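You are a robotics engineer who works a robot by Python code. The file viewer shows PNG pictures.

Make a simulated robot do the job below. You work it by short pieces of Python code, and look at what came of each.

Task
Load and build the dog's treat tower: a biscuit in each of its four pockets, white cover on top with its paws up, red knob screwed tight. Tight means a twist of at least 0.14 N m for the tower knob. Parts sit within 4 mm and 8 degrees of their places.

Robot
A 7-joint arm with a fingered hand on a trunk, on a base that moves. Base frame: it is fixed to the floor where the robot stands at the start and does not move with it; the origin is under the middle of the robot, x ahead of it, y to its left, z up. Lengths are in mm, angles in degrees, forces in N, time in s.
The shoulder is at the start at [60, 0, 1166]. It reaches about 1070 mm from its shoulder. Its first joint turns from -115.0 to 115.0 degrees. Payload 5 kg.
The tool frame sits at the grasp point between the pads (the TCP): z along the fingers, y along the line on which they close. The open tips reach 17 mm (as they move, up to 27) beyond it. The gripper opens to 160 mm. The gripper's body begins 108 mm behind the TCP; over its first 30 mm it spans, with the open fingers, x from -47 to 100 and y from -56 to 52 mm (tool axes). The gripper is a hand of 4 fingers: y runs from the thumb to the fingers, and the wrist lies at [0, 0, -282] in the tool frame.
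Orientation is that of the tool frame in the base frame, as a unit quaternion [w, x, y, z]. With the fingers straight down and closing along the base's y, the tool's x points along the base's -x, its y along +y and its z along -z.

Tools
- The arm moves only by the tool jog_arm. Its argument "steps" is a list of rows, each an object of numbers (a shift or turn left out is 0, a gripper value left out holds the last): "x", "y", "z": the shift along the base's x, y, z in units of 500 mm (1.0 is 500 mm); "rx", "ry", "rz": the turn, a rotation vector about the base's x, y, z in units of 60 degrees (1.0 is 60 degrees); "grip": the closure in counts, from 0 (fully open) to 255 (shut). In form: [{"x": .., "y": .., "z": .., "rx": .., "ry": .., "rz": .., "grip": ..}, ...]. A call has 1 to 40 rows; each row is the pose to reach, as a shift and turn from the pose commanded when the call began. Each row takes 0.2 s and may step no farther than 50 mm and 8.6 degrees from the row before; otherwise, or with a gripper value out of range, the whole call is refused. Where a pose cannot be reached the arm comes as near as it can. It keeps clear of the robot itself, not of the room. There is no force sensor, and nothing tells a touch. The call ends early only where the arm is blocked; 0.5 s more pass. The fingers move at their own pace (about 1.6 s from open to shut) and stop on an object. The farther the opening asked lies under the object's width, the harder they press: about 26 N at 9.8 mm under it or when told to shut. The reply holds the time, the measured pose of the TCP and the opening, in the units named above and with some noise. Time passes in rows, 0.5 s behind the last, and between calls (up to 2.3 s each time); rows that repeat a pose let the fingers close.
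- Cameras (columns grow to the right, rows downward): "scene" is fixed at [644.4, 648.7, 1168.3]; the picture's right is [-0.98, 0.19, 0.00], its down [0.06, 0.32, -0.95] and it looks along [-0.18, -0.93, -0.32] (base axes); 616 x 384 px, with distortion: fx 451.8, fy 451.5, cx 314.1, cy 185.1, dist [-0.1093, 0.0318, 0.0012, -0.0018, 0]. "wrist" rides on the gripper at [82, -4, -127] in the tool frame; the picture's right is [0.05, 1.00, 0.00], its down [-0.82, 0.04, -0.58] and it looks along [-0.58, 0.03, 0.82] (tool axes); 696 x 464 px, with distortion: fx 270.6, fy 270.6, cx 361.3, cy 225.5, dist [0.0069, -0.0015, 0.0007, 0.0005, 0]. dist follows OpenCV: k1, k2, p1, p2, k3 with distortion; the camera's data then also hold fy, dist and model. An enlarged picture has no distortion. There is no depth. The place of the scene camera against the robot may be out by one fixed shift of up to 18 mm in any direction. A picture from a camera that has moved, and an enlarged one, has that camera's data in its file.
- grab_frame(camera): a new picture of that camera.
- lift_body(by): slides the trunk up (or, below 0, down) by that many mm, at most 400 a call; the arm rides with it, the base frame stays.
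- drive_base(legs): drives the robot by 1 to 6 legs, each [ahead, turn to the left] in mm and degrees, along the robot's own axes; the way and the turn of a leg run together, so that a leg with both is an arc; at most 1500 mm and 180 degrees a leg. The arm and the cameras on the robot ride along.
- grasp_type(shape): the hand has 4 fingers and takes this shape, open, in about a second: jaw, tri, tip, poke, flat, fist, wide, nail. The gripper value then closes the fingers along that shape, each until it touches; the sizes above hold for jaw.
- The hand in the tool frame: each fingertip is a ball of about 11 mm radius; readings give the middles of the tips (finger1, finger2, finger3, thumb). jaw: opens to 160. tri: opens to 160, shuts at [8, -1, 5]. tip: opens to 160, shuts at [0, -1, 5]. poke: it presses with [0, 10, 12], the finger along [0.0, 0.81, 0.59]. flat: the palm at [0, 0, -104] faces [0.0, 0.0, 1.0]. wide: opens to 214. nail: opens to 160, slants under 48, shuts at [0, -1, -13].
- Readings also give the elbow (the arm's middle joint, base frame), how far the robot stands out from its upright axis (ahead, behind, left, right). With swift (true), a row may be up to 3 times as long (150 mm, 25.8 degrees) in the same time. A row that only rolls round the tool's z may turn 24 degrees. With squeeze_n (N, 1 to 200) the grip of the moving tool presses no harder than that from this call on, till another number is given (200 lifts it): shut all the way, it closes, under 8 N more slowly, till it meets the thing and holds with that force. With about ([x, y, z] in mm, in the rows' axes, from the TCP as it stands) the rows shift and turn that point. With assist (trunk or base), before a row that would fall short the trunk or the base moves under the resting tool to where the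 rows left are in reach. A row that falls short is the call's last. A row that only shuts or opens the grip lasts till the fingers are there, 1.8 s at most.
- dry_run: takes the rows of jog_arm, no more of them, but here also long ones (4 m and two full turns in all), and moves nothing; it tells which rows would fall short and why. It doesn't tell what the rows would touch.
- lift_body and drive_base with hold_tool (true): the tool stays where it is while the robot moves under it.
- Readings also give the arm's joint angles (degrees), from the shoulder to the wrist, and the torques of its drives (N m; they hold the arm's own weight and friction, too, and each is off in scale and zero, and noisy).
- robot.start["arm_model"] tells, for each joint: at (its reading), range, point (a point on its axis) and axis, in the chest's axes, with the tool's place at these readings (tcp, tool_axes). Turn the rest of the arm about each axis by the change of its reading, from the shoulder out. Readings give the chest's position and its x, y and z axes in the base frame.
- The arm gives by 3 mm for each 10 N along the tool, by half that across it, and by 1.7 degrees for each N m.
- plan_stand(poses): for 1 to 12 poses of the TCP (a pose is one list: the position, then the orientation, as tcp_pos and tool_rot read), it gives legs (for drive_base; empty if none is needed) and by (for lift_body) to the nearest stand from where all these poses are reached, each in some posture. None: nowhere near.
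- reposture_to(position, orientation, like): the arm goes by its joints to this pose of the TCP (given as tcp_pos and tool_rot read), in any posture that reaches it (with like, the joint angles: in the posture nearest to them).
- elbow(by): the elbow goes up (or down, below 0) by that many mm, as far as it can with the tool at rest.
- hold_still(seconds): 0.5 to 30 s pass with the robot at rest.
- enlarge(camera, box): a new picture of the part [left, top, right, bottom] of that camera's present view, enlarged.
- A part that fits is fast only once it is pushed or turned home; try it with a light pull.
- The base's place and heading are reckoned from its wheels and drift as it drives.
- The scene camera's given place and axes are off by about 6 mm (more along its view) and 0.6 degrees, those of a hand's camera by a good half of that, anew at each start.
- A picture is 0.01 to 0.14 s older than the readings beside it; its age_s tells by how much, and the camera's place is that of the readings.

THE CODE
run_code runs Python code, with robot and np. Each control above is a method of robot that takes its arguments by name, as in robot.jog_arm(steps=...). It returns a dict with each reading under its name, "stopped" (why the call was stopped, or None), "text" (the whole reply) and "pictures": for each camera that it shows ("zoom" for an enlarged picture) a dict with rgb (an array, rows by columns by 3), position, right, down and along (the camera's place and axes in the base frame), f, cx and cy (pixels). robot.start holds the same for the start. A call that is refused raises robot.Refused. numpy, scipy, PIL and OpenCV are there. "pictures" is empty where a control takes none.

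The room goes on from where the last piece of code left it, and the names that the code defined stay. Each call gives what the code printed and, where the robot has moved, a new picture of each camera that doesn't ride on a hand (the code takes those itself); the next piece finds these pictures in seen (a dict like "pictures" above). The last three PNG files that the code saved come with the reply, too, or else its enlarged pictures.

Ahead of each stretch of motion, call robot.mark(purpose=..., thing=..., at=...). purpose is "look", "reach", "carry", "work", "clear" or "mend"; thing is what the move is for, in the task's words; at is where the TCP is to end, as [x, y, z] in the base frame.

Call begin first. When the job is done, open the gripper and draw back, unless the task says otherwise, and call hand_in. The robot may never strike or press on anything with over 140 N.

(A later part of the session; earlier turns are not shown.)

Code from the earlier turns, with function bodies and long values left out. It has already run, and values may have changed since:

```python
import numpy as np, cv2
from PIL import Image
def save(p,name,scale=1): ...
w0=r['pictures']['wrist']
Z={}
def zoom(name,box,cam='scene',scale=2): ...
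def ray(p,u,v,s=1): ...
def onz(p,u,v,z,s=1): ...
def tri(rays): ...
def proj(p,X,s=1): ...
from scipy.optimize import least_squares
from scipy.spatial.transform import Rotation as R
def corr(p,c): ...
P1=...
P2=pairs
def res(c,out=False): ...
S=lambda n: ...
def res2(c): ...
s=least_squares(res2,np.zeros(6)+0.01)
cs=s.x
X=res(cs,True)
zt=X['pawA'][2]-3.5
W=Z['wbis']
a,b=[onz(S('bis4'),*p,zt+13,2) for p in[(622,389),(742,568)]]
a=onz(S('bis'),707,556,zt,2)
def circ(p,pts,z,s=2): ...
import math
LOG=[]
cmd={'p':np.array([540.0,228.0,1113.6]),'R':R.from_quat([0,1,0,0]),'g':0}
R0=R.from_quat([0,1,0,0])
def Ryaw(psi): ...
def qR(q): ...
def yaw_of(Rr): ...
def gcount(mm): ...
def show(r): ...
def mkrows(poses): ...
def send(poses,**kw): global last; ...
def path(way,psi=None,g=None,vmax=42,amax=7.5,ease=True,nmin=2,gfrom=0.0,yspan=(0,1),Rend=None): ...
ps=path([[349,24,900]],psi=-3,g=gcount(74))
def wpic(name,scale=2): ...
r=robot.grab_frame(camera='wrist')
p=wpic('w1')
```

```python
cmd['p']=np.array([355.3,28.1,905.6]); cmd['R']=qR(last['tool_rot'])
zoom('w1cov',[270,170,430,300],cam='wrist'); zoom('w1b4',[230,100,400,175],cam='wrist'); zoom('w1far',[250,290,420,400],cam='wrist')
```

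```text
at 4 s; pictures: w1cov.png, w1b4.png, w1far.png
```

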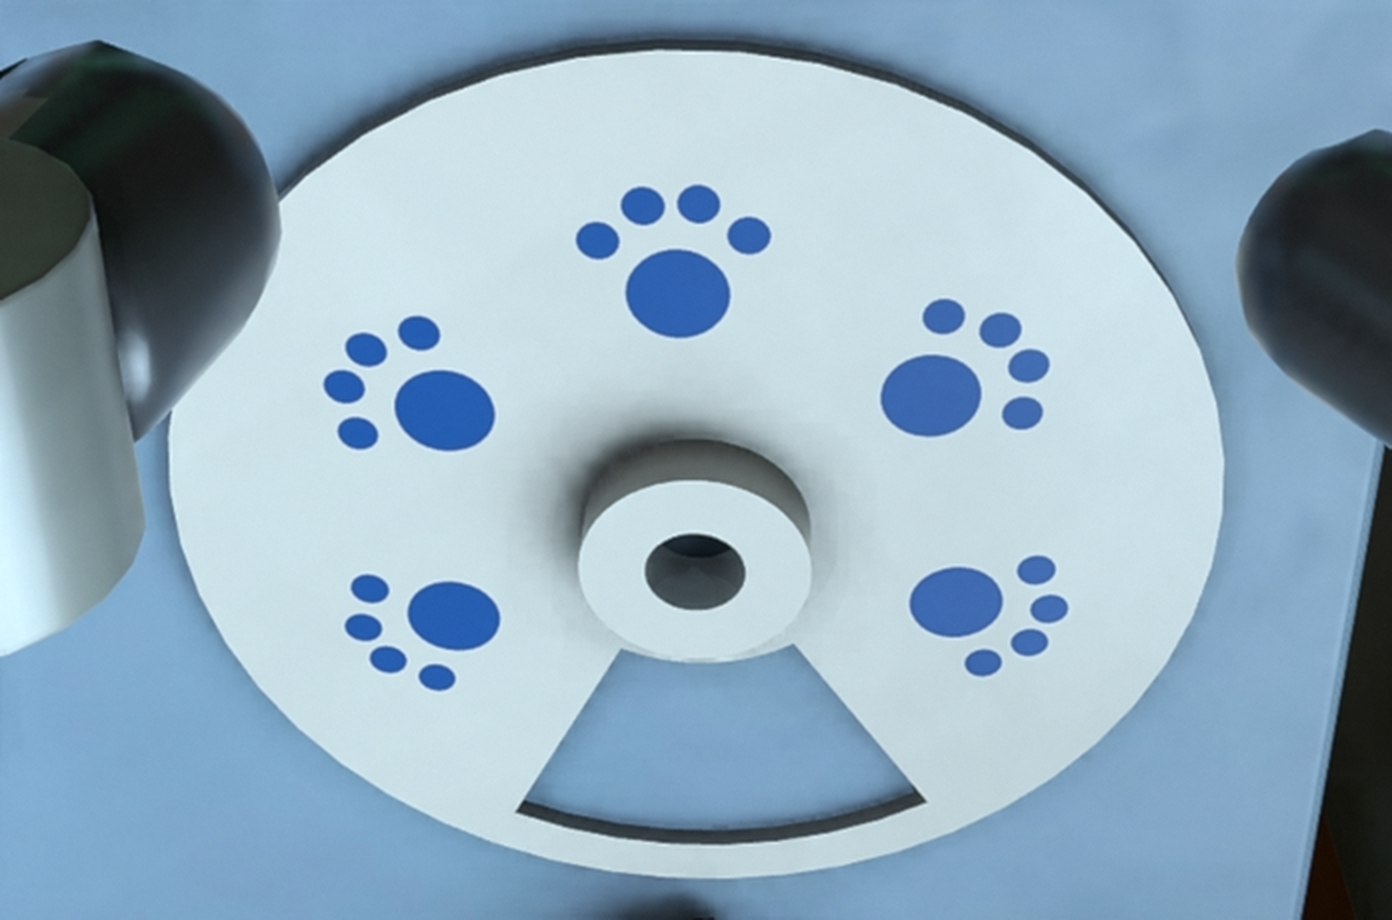

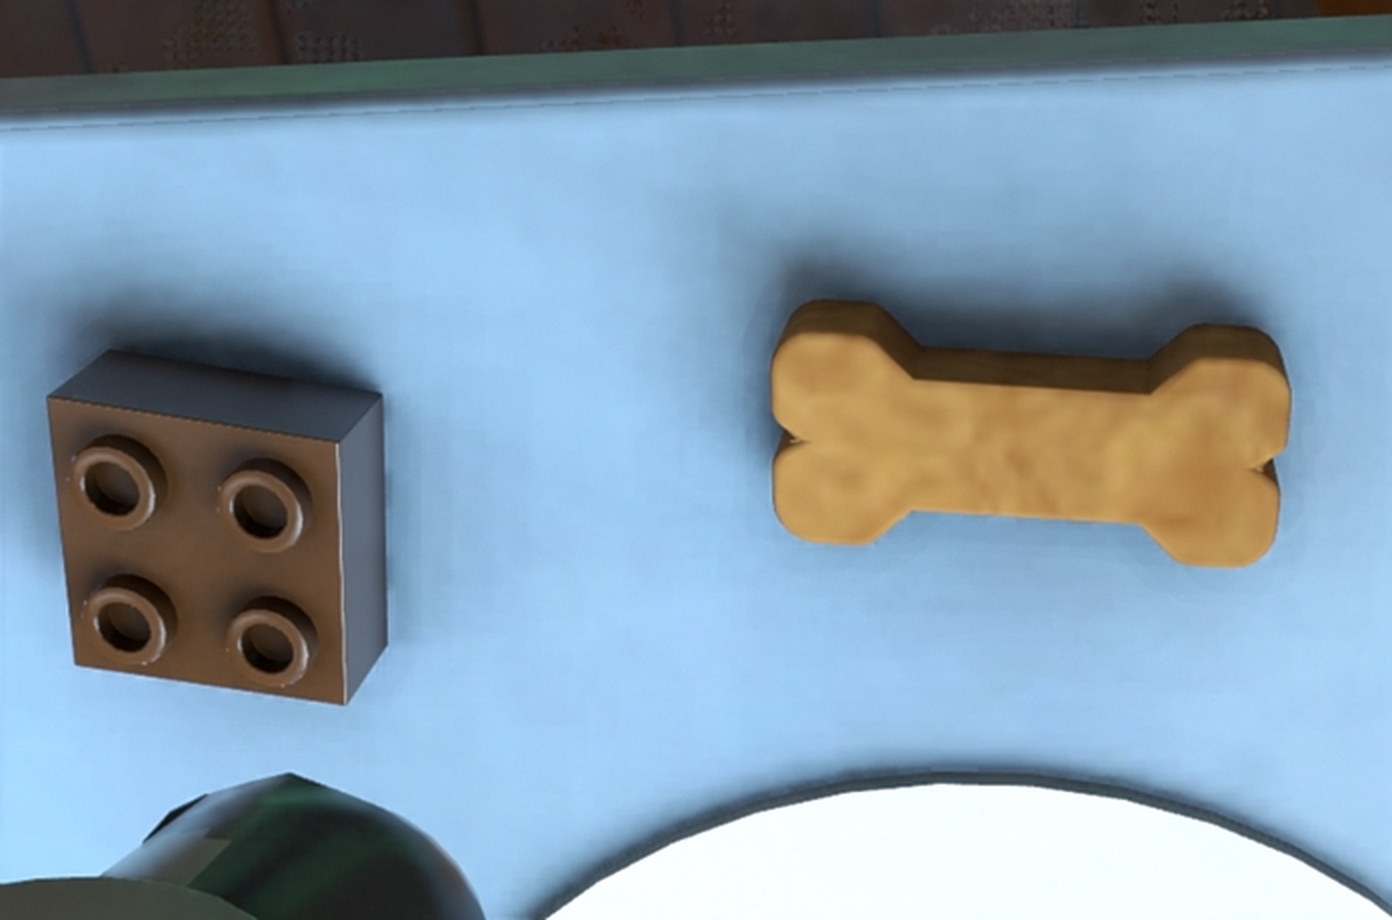

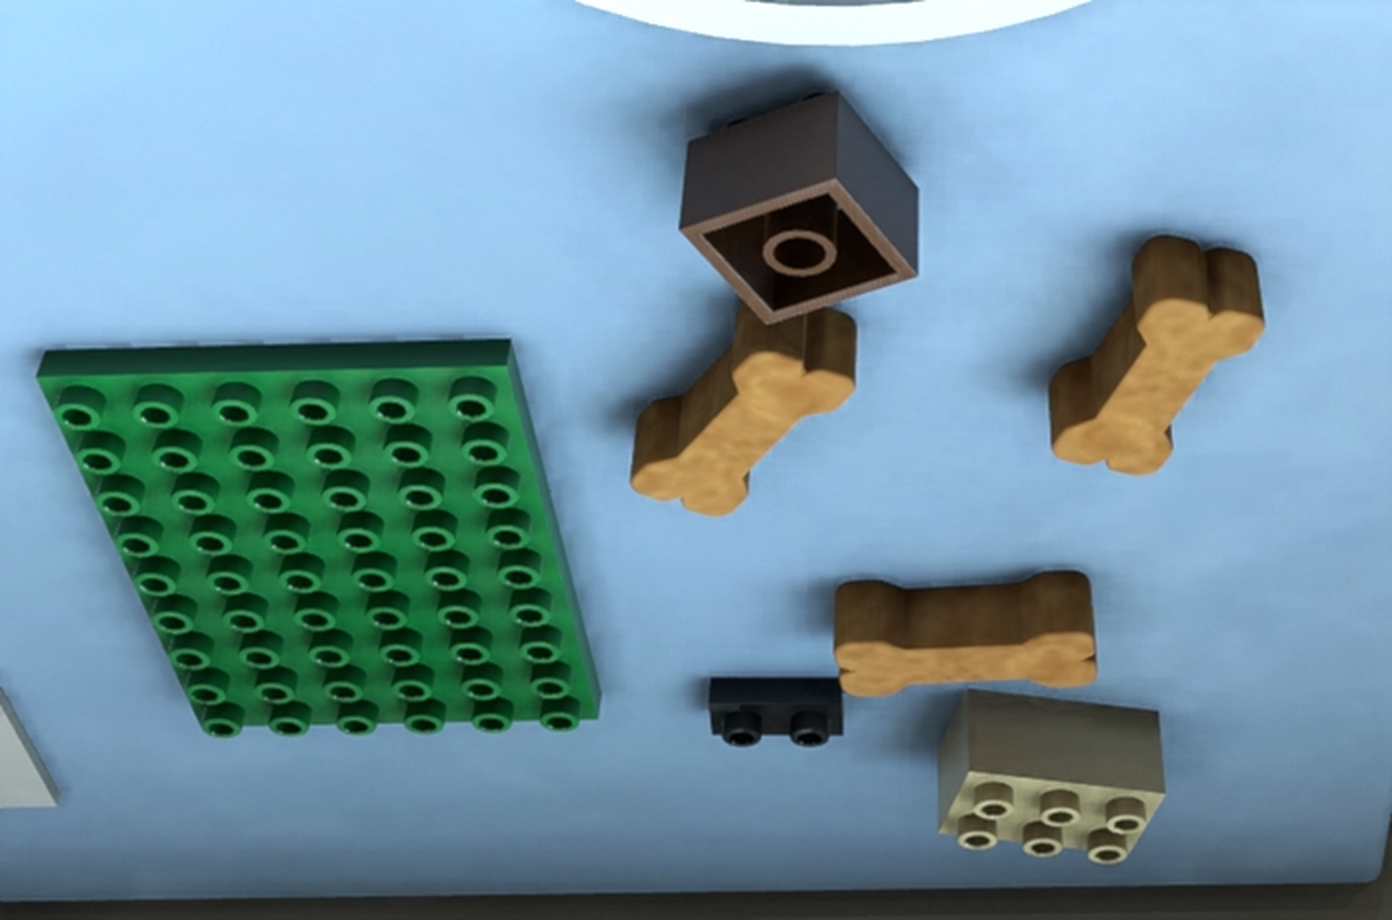

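```python
OBS={}
def add(pt,name,u,v): OBS.setdefault(pt,{})[name]=(u,v)
for k,(a,b) in P1.items(): add(k,'cover',*a); add(k,'wcov',*b)
for k,(a,b) in P2.items(): add(k,'bis',*a); add(k,'wbis',*b)
for k,uv in dict(pawA=(453,615),pawB=(445,410),pawC=(678,293),pawD=(930,395),pawE=(956,601),hole=(695,571),w1=(516,812),w2=(927,801),w3=(794,644)).items(): add(k,'w1cov',*uv)
for k,uv in dict(br1=(767,324),br2=(918,275),br3=(834,180),br4=(680,229),pl1=(598,718),pl2=(507,364)).items(): add(k,'w1far',*uv)
for k,a,b in[('k1',(316,211),(346,705)),('k2',(510,209),(339,442)),('k3',(471,121),(48,397)),('k4',(284,123),(75,664)),('k5',(504,314),(382,393)),('k6',(310,317),(388,645)),
             ('b4a',(661,531),(1141,523)),('b4b',(609,443),(912,511)),('b4c',(703,432),(914,378)),('b4d',(759,521),(1148,393))]:
    add(k,'bis4',*a); add(k,'w1b4',*b)
# refine paw centroids
def centroid(name,u,v):
    im=Z[name]['rgb'].astype(float); m=((im[...,2]-im[...,0])>70)&(im[...,0]<120)
    n,lab=cv2.connectedComponents(m.astype(np.uint8)); l=lab[int(v/2),int(u/2)]
    ys,xs=np.nonzero(lab==l); return ((xs.mean()+.5)*2-.5,(ys.mean()+.5)*2-.5)
for k in OBS:
    if k.startswith('paw'):
        for n,uv in OBS[k].items():
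            c=centroid(n,*uv); 
            if np.hypot(c[0]-uv[0],c[1]-uv[1])<4: OBS[k][n]=c
def is_scene(p): return abs(p['position'][1]-648.7)<1 and abs(p['position'][0]-644.4)<1
def corrw(p,c):
    q=dict(p); M=np.stack([p['right'],p['down'],p['along']],1); U,_,Vt=np.linalg.svd(M); M=U@Vt
    q['position']=np.array(p['position'])+M@c[:3]; M2=M@R.from_rotvec(np.radians(c[3:6])).as_matrix()
    q['right'],q['down'],q['along']=M2.T; return q
CAL=np.zeros(12)
def C(n,c=None):
    c=CAL if c is None else c; p=Z[n] if isinstance(n,str) else n
    return corr(p,c[:6]) if is_scene(p) else corrw(p,c[6:12])
LEVEL=[['pawA','pawB','pawC','pawD','pawE','w1','w2','w3'],['br1','br2','br3','br4'],['k1','k2','k3','k4'],['pl1','pl2']]
EXTRA=[]
def ba_res(c,out=False):
    cams={n:C(n,c) for n in set(n for o in OBS.values() for n in o)}
    r=[];X={};E={}
    for k,o in OBS.items():
        if len(o)<2: continue
        rs=[ray(cams[n],*uv,2) for n,uv in o.items()]; x,_=tri(rs); X[k]=x; E[k]=np.array(_)
        for (oo,d) in rs: r+=list((np.eye(3)-np.outer(d,d))@(x-oo)/0.3)
    for L in LEVEL:
        zs=np.array([X[k][2] for k in L]); r+=list((zs-zs.mean())/0.3)
    for f in EXTRA: r+=list(f(c,X))
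    r+=list(c[:3]/11)+list(c[3:6]/0.45)+list(c[6:9]/2.5)+list(c[9:12]/0.3)
    return (X,E) if out else np.array(r)
def ba(verbose=True):
    global CAL,PX
    s=least_squares(ba_res,CAL+1e-3,loss='soft_l1',f_scale=2); CAL=s.x
    cov=np.linalg.inv(s.jac.T@s.jac); print('cal',np.round(CAL,2).tolist(),'\nsd',np.round(np.sqrt(np.diag(cov)),2).tolist(),s.cost)
    PX,E=ba_res(CAL,True)
    if verbose:
        for k in PX: print(k,PX[k],np.round(E[k],2).tolist())
ba()
```

```text
cal [-3.26, 0.69, 5.3, -0.59, 0.2, 0.02, 0.18, -0.28, 0.12, -0.25, -0.59, -0.51] 
sd [2.92, 2.92, 3.07, 0.15, 0.13, 0.13, 2.44, 2.45, 2.44, 0.09, 0.19, 0.05] 22.238593876952475
pawA [510.6 -33.8 769.9] [0.18, 0.32, 0.19]
pawB [464.2 -30.7 769.8] [0.16, 0.34, 0.22]
pawC [440.6   9.5 769.9] [0.11, 0.26, 0.19]
pawD [460.6  51.4 769.8] [0.03, 0.14, 0.12]
pawE [506.6  58.1 769.7] [0.01, 0.11, 0.1]
hole [490.   11.7 781.2] [0.21, 0.12, 0.16]
w1 [563.2 -26.1 769.5] [0.15, 0.21, 0.26]
w2 [559.5  55.2 769.4] [0.03, 0.19, 0.2]
w3 [517.5  28.8 769.6] [0.14, 0.22, 0.09]
w4 [519.   -3.2 769.7] [0.18, 0.18]
br1 [636.3  -0.6 788.9] [0.02, 0.25, 0.27]
br2 [621.4  27.  788.9] [0.3, 0.33, 0.16]
br3 [593.9  12.6 789.2] [0.04, 0.26, 0.26]
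br4 [608.9 -15.1 788.8] [0.09, 0.14, 0.07]
pl1 [820.6 -49.5 771.7] [0.16, 0.01, 0.17]
pl2 [676.6 -55.5 771.7] [0.35, 0.67, 0.4]
k1 [380.8 -60.8 784.6] [0.0, 0.0]
k2 [350.  -55.7 784.5] [0.17, 0.17]
k3 [345.1 -86.9 784.3] [0.07, 0.07]
k4 [375.8 -91.9 784.4] [0.05, 0.05]
k5 [349.9 -55.9 765.7] [0.04, 0.04]
k6 [380.9 -60.8 765.7] [0.03, 0.03]
b4a [360.5  33.5 779.7] [0.2, 0.2]
b4b [358.7   7.5 779.4] [0.46, 0.46]
b4c [343.9   8.2 779.9] [0.14, 0.14]
b4d [345.8  34.  780. ] [0.21, 0.21]
at 4 s; pictures: none, as the robot has not moved
```

```python
def tips_world(r):
    Rr=qR(r['tool_rot']); return np.array(r['tcp_pos'])+Rr.apply(np.array(r['fingertips']))
def sphere_outline(p,Xc,rad,n=72):
    o=np.array(p['position']); d=Xc-o; D=np.linalg.norm(d); d/=D
    a=np.cross(d,[0.3,0.5,0.8]); a/=np.linalg.norm(a); b=np.cross(d,a)
    c=Xc-d*rad**2/D; rr=rad*np.sqrt(1-rad**2/D**2); t=np.linspace(0,2*np.pi,n)
    return c+rr*(np.outer(np.cos(t),a)+np.outer(np.sin(t),b))
def overlay(name,curves,out=None,s=2,gamma=1.0,cam=None):
    p=C(name) if cam is None else cam
    im=np.array(Image.fromarray(Z[name]['rgb']).resize((Z[name]['rgb'].shape[1]*s,Z[name]['rgb'].shape[0]*s),Image.LANCZOS))
    if gamma!=1: im=(255*(im/255.)**gamma).astype(np.uint8)
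    im=np.ascontiguousarray(im)
    for cu in curves:
        col=(255,0,0)
        if isinstance(cu,tuple): cu,col=cu
        uv=proj(p,cu,s)
        if len(uv)==1: cv2.drawMarker(im,tuple(int(round(x)) for x in uv[0]),col,cv2.MARKER_CROSS,14,1)
        else: cv2.polylines(im,[np.round(uv*16).astype(np.int32)],False,col,1,cv2.LINE_AA,4)
    Image.fromarray(im).save((out or name)+'.png')
zoom('w1t',[225,160,315,230],cam='wrist'); zoom('w1f',[410,175,500,245],cam='wrist')
T=tips_world(last)
for n,i in(('w1t',3),('w1f',1)): overlay(n,[sphere_outline(C(n),T[i],11),T[i:i+1]],gamma=0.7)
```

```text
at 4 s; pictures: w1t.png, w1f.png
```

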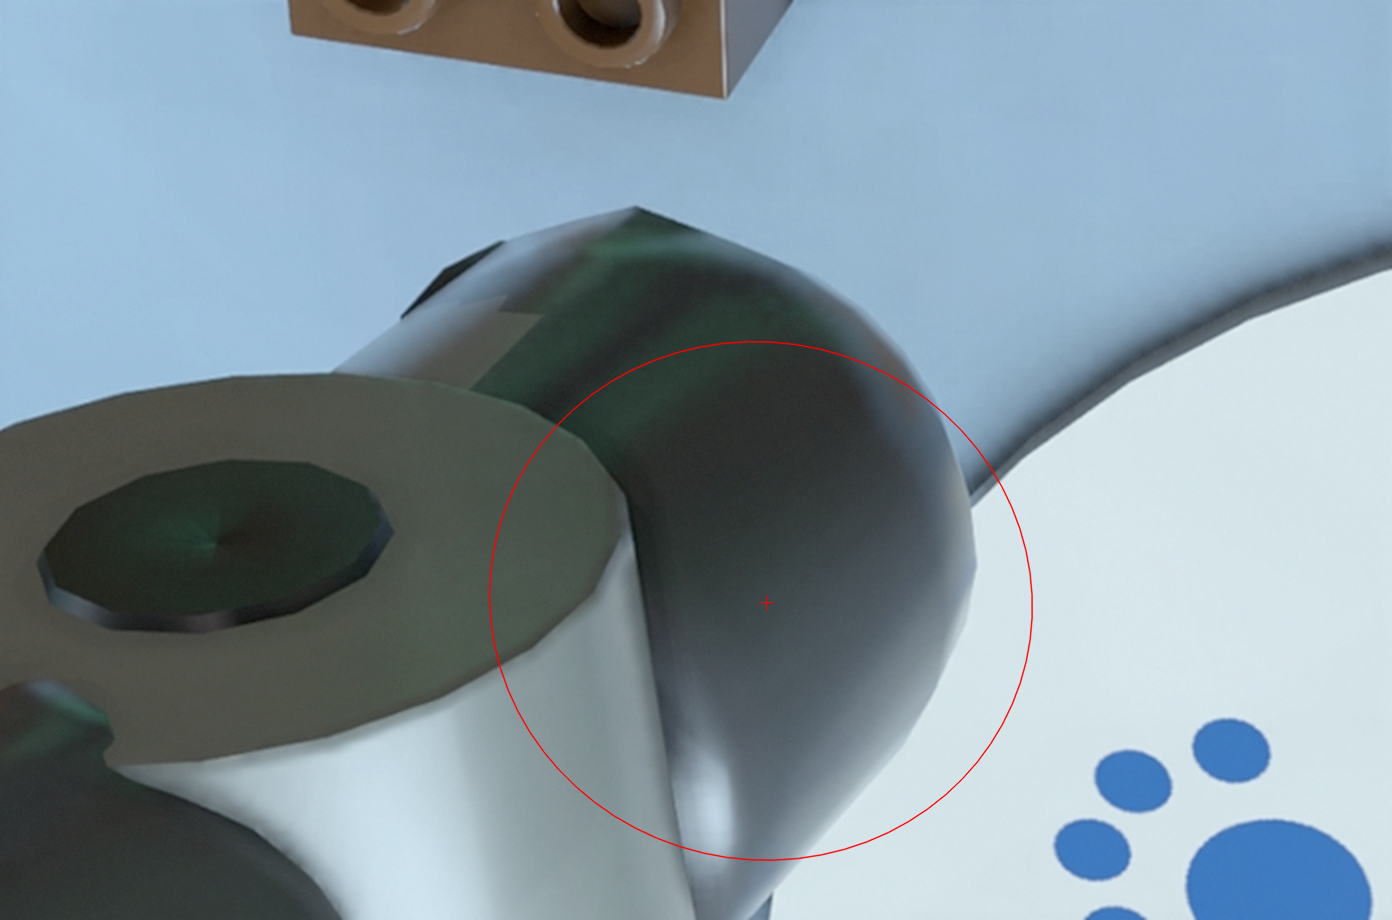

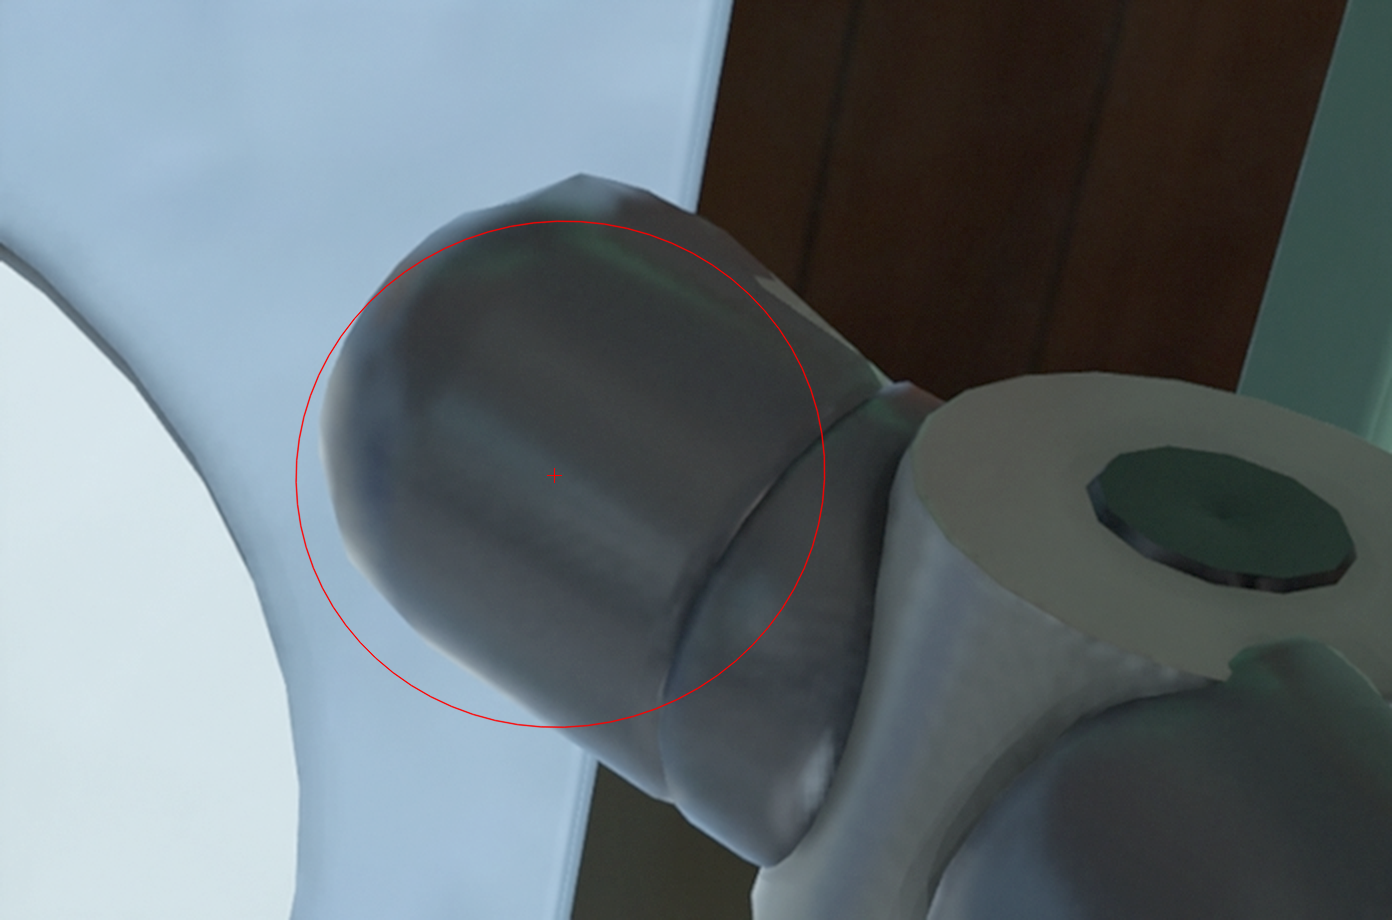

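```python
zoom('hand2',[395,195,495,255])
n='hand2'
overlay(n,[sphere_outline(C(n),T[i],11) for i in range(4)]+[T[i:i+1] for i in range(4)],gamma=0.8)
```

```text
at 4 s; pictures: hand2.png
```

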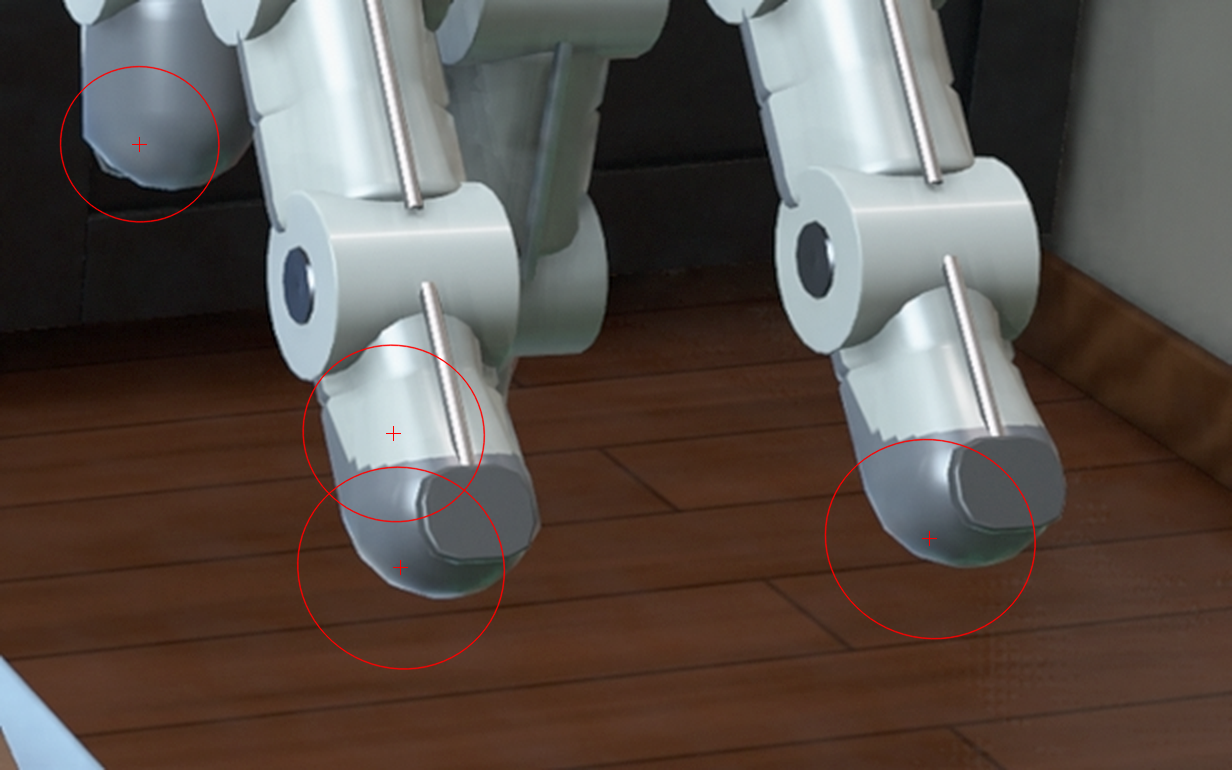

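```python
T1=T.copy()
KN=[('hand2',T1[2],(438,497),1.0),('hand2',T1[0],(965,467),1.0),('hand2',T1[3],(166,104),1.5),('w1f',T1[1],(578,448),0.8),('w1t',T1[3],(695,500),2.0)]
def known(c,X):
    r=[]
    for n,x,uv,sg in KN:
        o,d=ray(C(n,c),*uv,2); r+=list((np.eye(3)-np.outer(d,d))@(x-o)/sg)
    return r
EXTRA[:]=[known]
ba()
print(np.array(known(CAL,None)).reshape(-1,3))
```

```text
cal [1.09, 3.49, -1.96, -0.7, 0.2, 0.08, 1.33, 0.35, 7.55, -0.24, -0.5, -0.57] 
sd [1.65, 1.39, 1.62, 0.15, 0.13, 0.12, 0.89, 0.68, 0.86, 0.09, 0.18, 0.05] 28.431592373437645
pawA [515.7 -32.1 763.9] [0.17, 0.29, 0.18]
pawB [469.2 -29.1 763.8] [0.14, 0.32, 0.21]
pawC [445.6  11.1 763.8] [0.12, 0.28, 0.2]
pawD [465.6  53.1 763.7] [0.07, 0.19, 0.14]
pawE [511.6  59.8 763.6] [0.06, 0.15, 0.11]
hole [495.   13.4 775.1] [0.19, 0.13, 0.15]
w1 [568.3 -24.3 763.4] [0.15, 0.24, 0.27]
w2 [564.5  57.  763.3] [0.02, 0.2, 0.18]
w3 [522.5  30.6 763.5] [0.15, 0.21, 0.07]
w4 [524.1  -1.5 763.6] [0.18, 0.18]
br1 [641.4   1.3 782.9] [0.04, 0.26, 0.3]
br2 [626.4  28.9 782.9] [0.26, 0.32, 0.15]
br3 [599.   14.5 783.2] [0.06, 0.26, 0.29]
br4 [614.  -13.3 782.8] [0.1, 0.15, 0.08]
pl1 [825.7 -47.2 765.8] [0.09, 0.08, 0.15]
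pl2 [681.7 -53.5 765.7] [0.41, 0.73, 0.43]
k1 [385.8 -59.4 778.6] [0.0, 0.0]
k2 [354.9 -54.4 778.4] [0.17, 0.17]
k3 [350.1 -85.5 778.4] [0.07, 0.07]
k4 [380.9 -90.5 778.5] [0.04, 0.04]
k5 [354.8 -54.5 759.6] [0.05, 0.05]
k6 [385.9 -59.4 759.7] [0.01, 0.01]
b4a [365.4  34.9 773.5] [0.21, 0.21]
b4b [363.6   8.9 773.2] [0.46, 0.46]
b4c [348.8   9.6 773.7] [0.13, 0.13]
b4d [350.7  35.4 773.8] [0.22, 0.22]
[[ 0.   0.3 -0.7]
 [-0.1  0.5 -0.9]
 [-0.4 -0.1  0.7]
 [ 0.2 -0.2  0.1]
 [ 1.2 -0.4  0.9]]
at 4 s; pictures: none, as the robot has not moved
```

```python
Z['w0']=w0
print('green table corner',tri([ray(C('w0'),690,541,2),ray(C('w1'),893,811,2)]))
print('blue table corner',tri([ray(C('w0'),646,530,2),ray(C('w1'),839,794,2)]))
for z in(760,800,840): print(z,onz(C('w1'),1141,0,z,2),onz(C('w1'),1045,330,z,2),onz(C('w0'),682,0,z,2),onz(C('w0'),686,300,z,2))
ZT=759.8
pts=[(772,380),(774,485),(1291,405),(1279,515),(797,441),(1263,466),(840,334),(840,545),(1225,359),(1215,567)]
Pb=np.array([onz(C('w1b4'),*p,773.4,2) for p in pts]); c=np.array([357.1,22.2]); a=np.radians(85.9); M=np.array([[np.cos(a),np.sin(a)],[-np.sin(a),np.cos(a)]])
print((Pb[:,:2]-c)@M.T)
```

```text
green table corner (array([923.4, 207.5, 774.7]), [np.float64(0.1486404967328014), np.float64(0.1486404967325371)])
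blue table corner (array([924.8, 153.3, 758.5]), [np.float64(0.06177492554716599), np.float64(0.061774925547033836)])
760 [259.1 183.5 760. ] [389.7 192.9 760. ] [430.1 191.  760. ] [636.8 197.  760. ]
800 [262.1 160.4 800. ] [373.  168.4 800. ] [432.9 194.  800. ] [622.2 199.5 800. ]
840 [265.1 137.4 840. ] [356.3 144.  840. ] [435.7 197.  840. ] [607.5 202.  840. ]
[[-29.    5.8]
 [-28.8  -6. ]
 [ 28.9   7.4]
 [ 29.1  -5.1]
 [-26.2  -0.8]
 [ 26.6   0.4]
 [-21.5  11.3]
 [-21.2 -12.4]
 [ 21.   11.8]
 [ 22.4 -11.7]]
at 4 s; pictures: none, as the robot has not moved
```

```python
def Rg(psi,tilt=1.4): return Ryaw(psi)*R.from_euler('x',-tilt,degrees=True)
def bis_outline(c,ang,z):
    q=np.array([(26.3,0),(29,3),(29,8),(27.5,10.8),(24,12),(19,12),(13,7.4)])
    h=np.vstack([q,(q*[-1,1])[::-1]]); f=np.vstack([h,(h*[1,-1])[::-1]])
    a=np.radians(ang); M=np.array([[np.cos(a),-np.sin(a)],[np.sin(a),np.cos(a)]])
    return np.c_[f@M.T+np.array(c[:2]),np.full(len(f),z)]
def go(ps,**kw):
    t=robot.dry_run(steps=mkrows(ps))['text']
    if not t.startswith('every row'): print(t); raise SystemExit('not in reach')
    return send(ps,**kw)
robot.mark(purpose='reach',thing='biscuit',at=[357,23,776])
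r=go(path([[357.2,22.6,803]],Rend=Rg(-4.1),vmax=35))
zoom('w2',[250,130,470,277],cam='wrist')
T=tips_world(last); print(T)
overlay('w2',[bis_outline((357.1,22.2),85.9,773.4)]+[sphere_outline(C('w2'),T[i],11) for i in(1,3)])
```

```text
t 4.9 stop None tcp [358.6, 24.6, 801.8] yaw -3.90 z-axis [-0.41, 1.39] gap 73.1 cmd [357.2  22.6 803. ]
  tips [[30.7, 122.3, -13.1], [0.3, 46.9, 5.9], [-29.8, 123.0, -13.2], [-0.1, -48.7, 3.5]] 
  q [1.0, 31.9, 4.3, 144.9, -12.8, 4.3, -72.8] tau [-0.67, -18.17, 1.36, -1.76, -0.02, -0.28, 0.12] chest [-1.3, 0.3, 1166.0] base [2.5, 1.9, -0.1]
[[336.4 148.3 818.1]
 [361.5  71.5 797. ]
 [396.8 144.9 817.7]
 [355.4 -23.9 797.1]]
at 5 s; pictures: scene, w2.png
```

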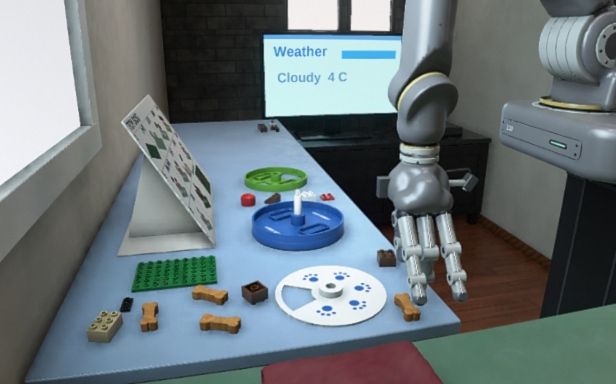

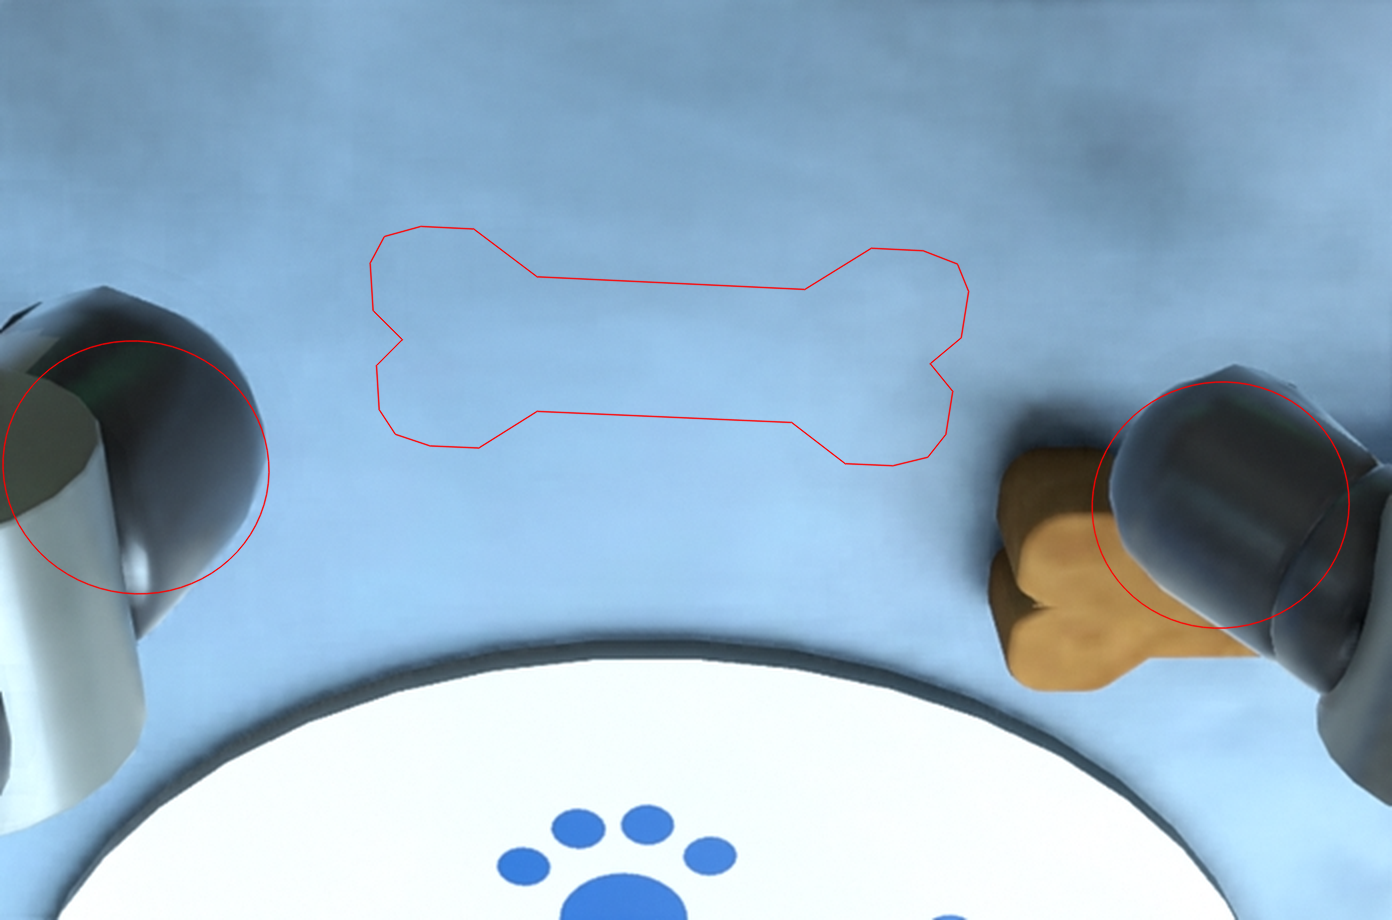

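```python
print(last['text'])
wpic('w2full')
zoom('b4n',[370,270,450,335])
a=robot.start['pictures']['scene']['rgb'].astype(int); b=seen['scene']['rgb'].astype(int)
Image.fromarray(np.clip(np.abs(a-b)*3,0,255).astype(np.uint8)).resize((1232,768)).save('diff.png')
```

```text
time: 4.9
tcp_pos: [358.6, 24.6, 801.8]
tool_rot: [-0.004, 0.034, 0.999, 0.012]
finger_gap: 73.1
shape: nail
fingertips: [[30.7, 122.3, -13.1], [0.3, 46.9, 5.9], [-29.8, 123.0, -13.2], [-0.1, -48.7, 3.5]]
joint angles: [1.0, 31.9, 4.3, 144.9, -12.8, 4.3, -72.8]
joint torques: [-0.67, -18.17, 1.36, -1.76, -0.02, -0.28, 0.12]
elbow: [295.8, -3.5, 1474.5]
joints allow a turn about the tool's z of: [340.0, -160.0]
trunk travel left (down, up): [-775.0, 215.0]
robot x, y, heading: [2.5, 1.9, -0.1]
stands out: [413.0, 302.0, 345.0, 345.0]
chest position: [-1.3, 0.3, 1166.0]
chest axes: [[1.0, 0.0, 0.0002], [0.0, 1.0, 0.0], [-0.0002, 0.0, 1.0]]
at 5 s; pictures: w2full.png, b4n.png, diff.png
```

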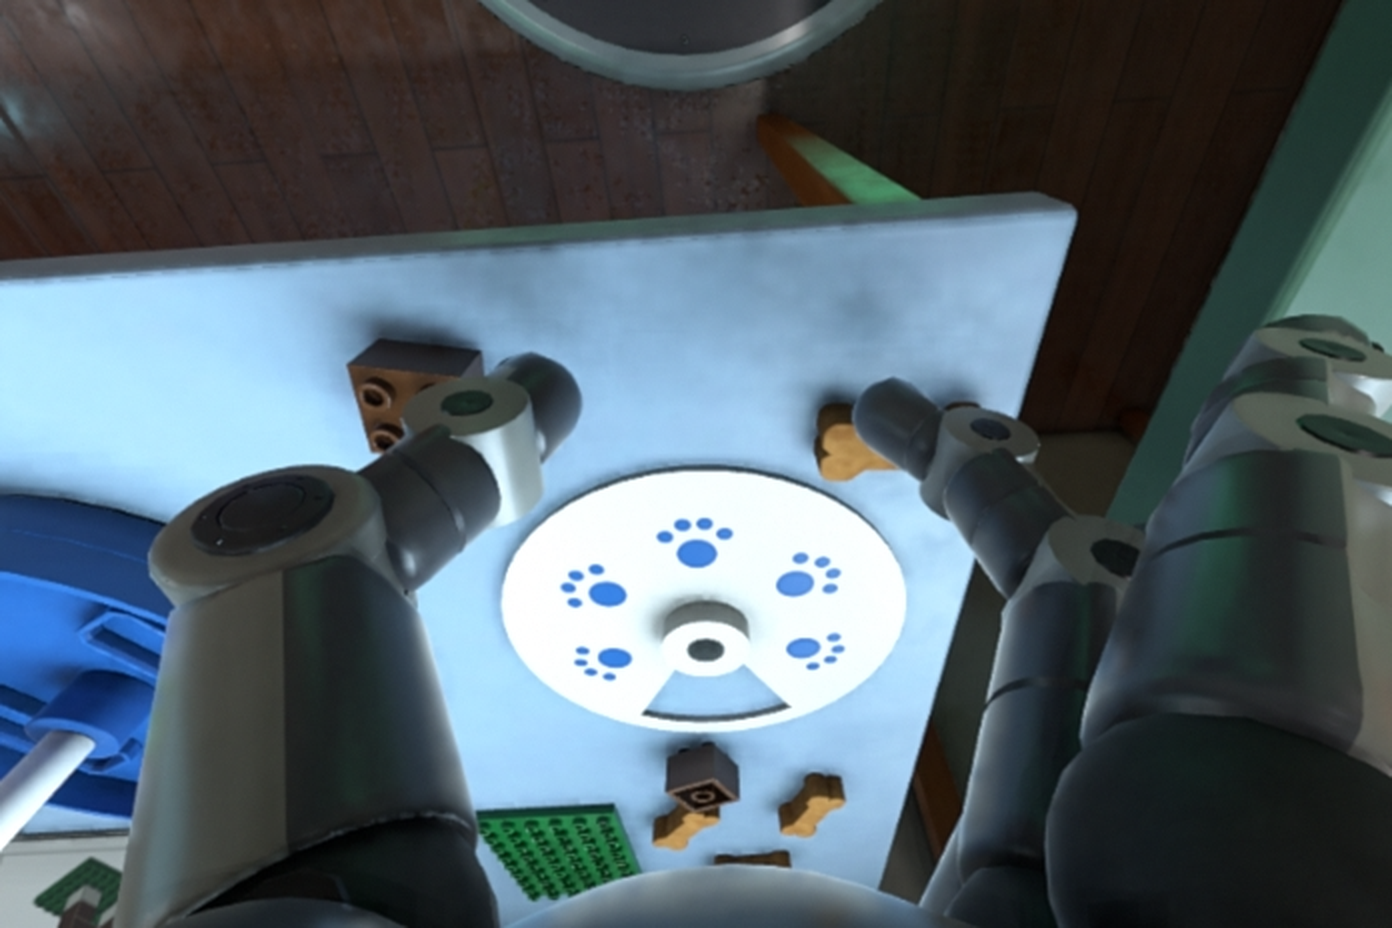

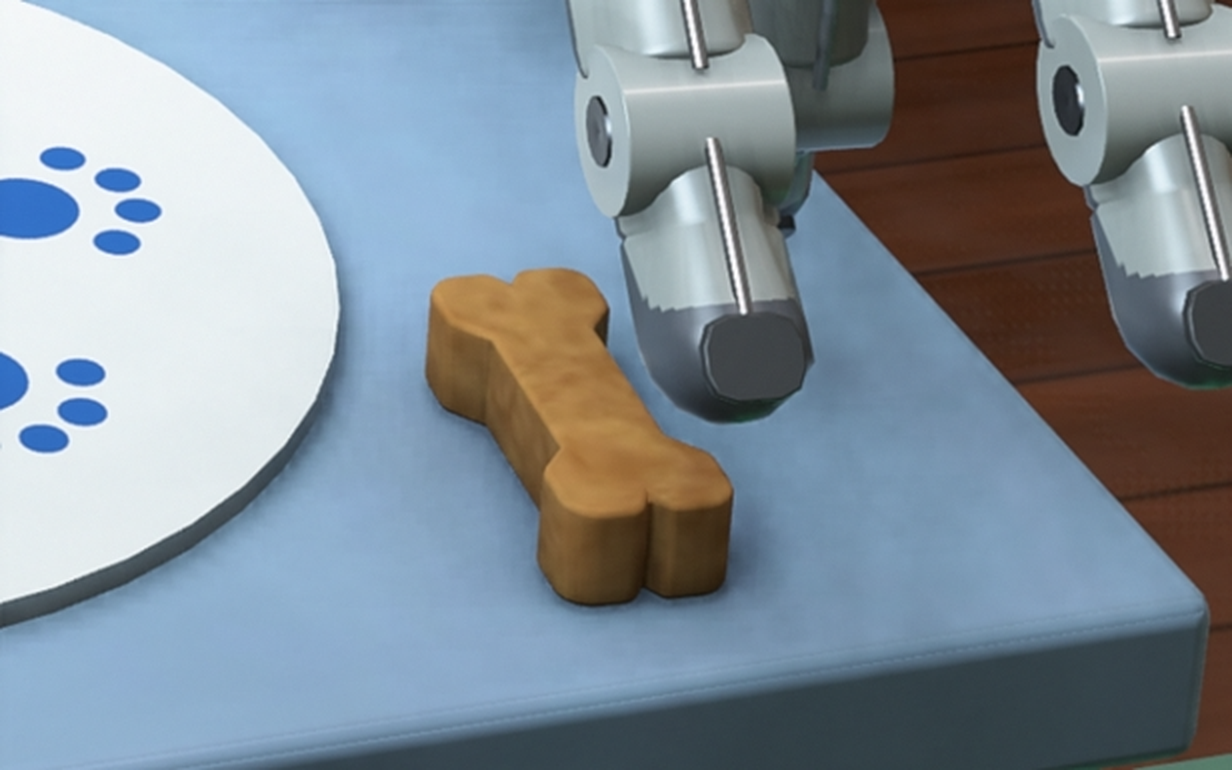

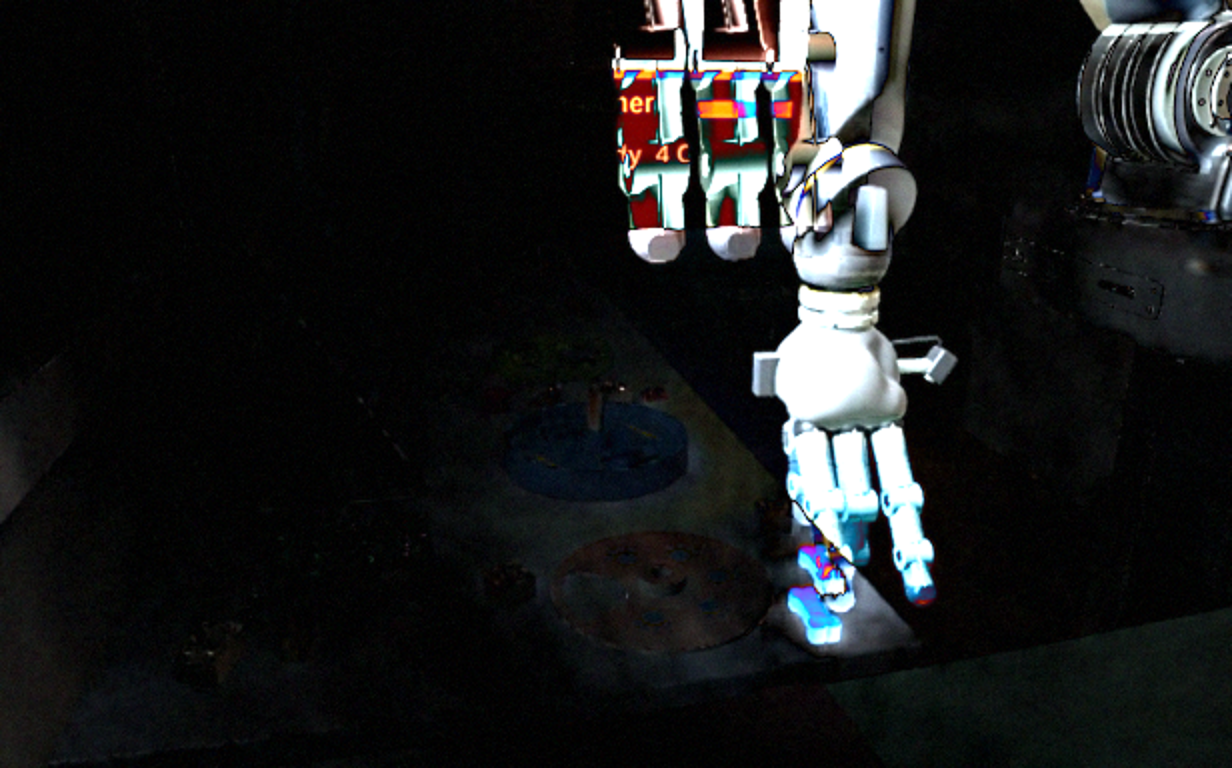

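```python
cor=[onz(C('b4n'),*p,773.4,2) for p in[(559,449),(492,341),(598,335),(660,436),(513,283),(647,494)]]
print(np.array(cor)); print('wrist',onz(C('w2'),1147,659,773.4,2),onz(C('w2'),1040,606,773.4,2))
print('old scene',np.array([onz(C('bis4'),*p,773.4,2) for p in[(661,531),(609,443),(703,432),(759,521),(622,389),(742,568)]]))
print('shirt',[onz(C('w0'),*p,z,2) for z in(775,795) for p in[(750,42),(770,20),(745,320)]])
zoom('ge',[600,0,696,170],cam='wrist')
Z['s2']=seen['scene']
cur=[]
for z,col in((765,(255,0,0)),(775,(255,255,0)),(785,(0,0,255))):
    a=onz(C('w0'),682,0,z,2); b=onz(C('w0'),688,530,z,2); cur.append((np.array([a+(b-a)*t for t in np.linspace(-0.3,0.3,20)]),col))
overlay('ge',cur)
```

```text
[[396.9  98.4 773.4]
 [396.2  72.1 773.4]
 [381.2  73.4 773.4]
 [382.5  98.1 773.4]
 [387.9  58.7 773.4]
 [389.5 110.3 773.4]]
wrist [396.9  75.4 773.4] [389.2  62.5 773.4]
old scene [[365.5  34.6 773.4]
 [363.5   9.7 773.4]
 [348.5   9.2 773.4]
 [350.5  34.7 773.4]
 [355.5  -5.1 773.4]
 [358.   46.2 773.4]]
shirt [array([450.4, 238.3, 775. ]), array([438.1, 250.5, 775. ]), array([646.4, 250.6, 775. ]), array([451. , 237.7, 795. ]), array([439.2, 249.4, 795. ]), array([638.4, 249.5, 795. ])]
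at 5 s; pictures: ge.png
```

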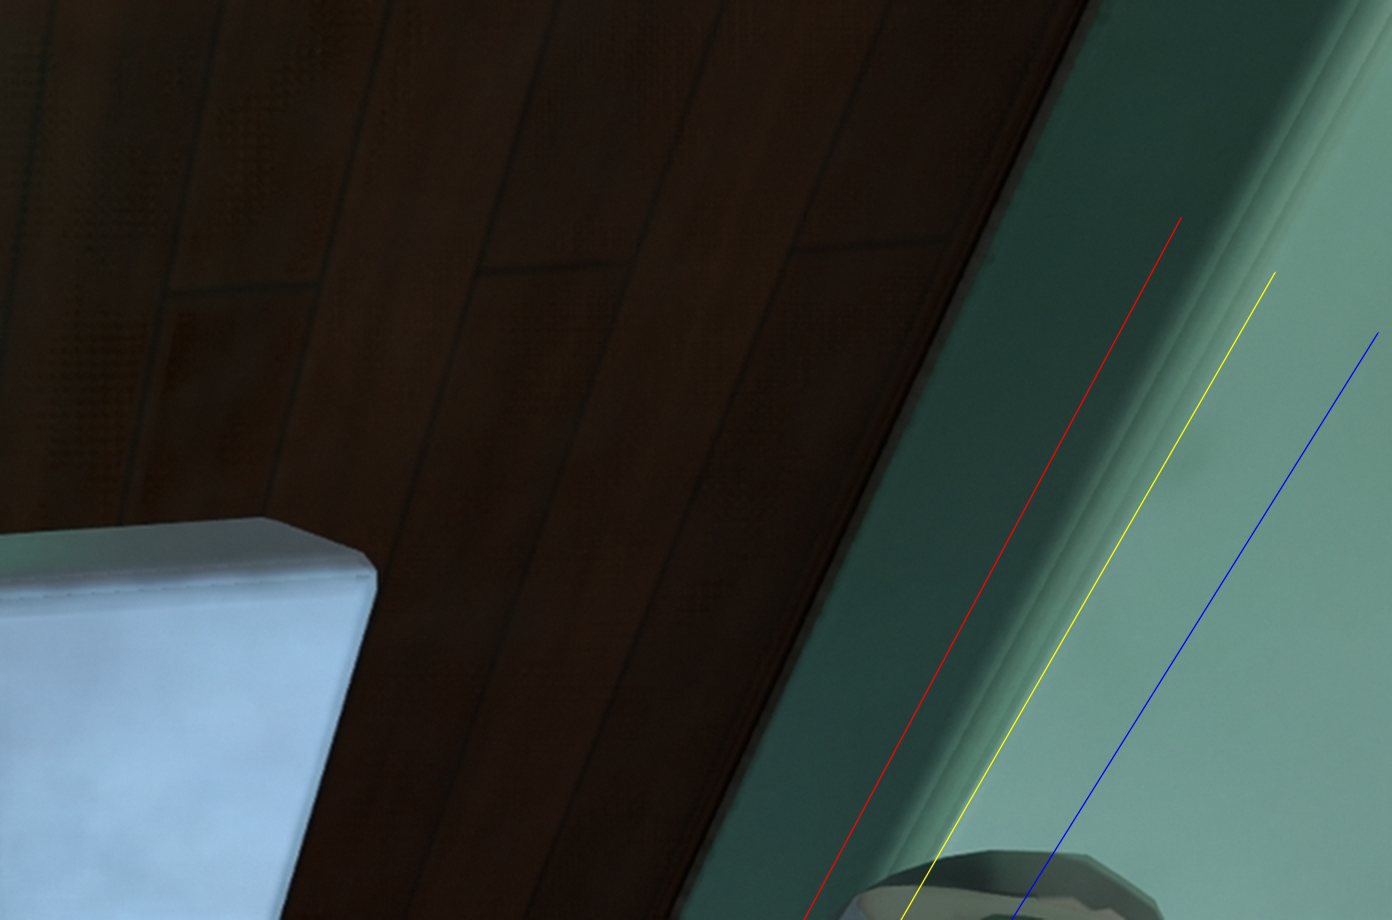

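```python
np.set_printoptions(precision=2,suppress=True)
def camM(p):
    M=np.stack([p['right'],p['down'],p['along']],1); U,_,Vt=np.linalg.svd(M); return U@Vt
Rm0=R0.inv().as_matrix()@camM(w0); pm0=R0.inv().apply(w0['position']-np.array([540.0,228.1,1113.6]))
print(pm0)
def tool_of(p):
    if isinstance(p,str): p=Z[p]
    Rr=R.from_matrix(camM(p)@Rm0.T); return np.array(p['position'])-Rr.apply(pm0),Rr
for n in('w1','w1b4','w2','w2full','ge'):
    p,Rr=tool_of(n); print(n,p,yaw_of(Rr),np.degrees(Rr.as_matrix()[:2,2]))
zoom('w2cov',[245,225,460,370],cam='wrist')
for k,uv in dict(pawA=(615,657),pawB=(608,594),pawC=(697,553),pawD=(795,583),pawE=(802,648),hole=(705,650),w1=(643,713),w2=(790,706)).items():
    o,d=ray(Z['w2full'],*uv,2); q=proj(Z['w2cov'],o+100*d,2)[0]
    if k.startswith('paw'): add(k,'w2cov',*centroid('w2cov',*q))
    print(k,q)
```

```text
[  81.3   -3.2 -126.2]
w1 [355.38  27.82 905.32] -3.1814923196656513 [-0.13  0.02]
w1b4 [355.38  27.82 905.32] -3.1814923196656513 [-0.13  0.02]
w2 [356.    24.31 804.58] -4.0369047941835605 [-0.28  1.42]
w2full [356.    24.31 804.58] -4.0369047941835605 [-0.28  1.42]
ge [356.    24.31 804.58] -4.0369047941835605 [-0.28  1.42]
pawA [408.85 655.76]
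pawB [386.46 456.07]
pawC [669.19 326.04]
pawD [980.49 421.15]
pawE [1002.5   627.16]
hole [694.59 633.7 ]
w1 [497.84 832.98]
w2 [964.2 810.7]
at 5 s; pictures: w2cov.png
```

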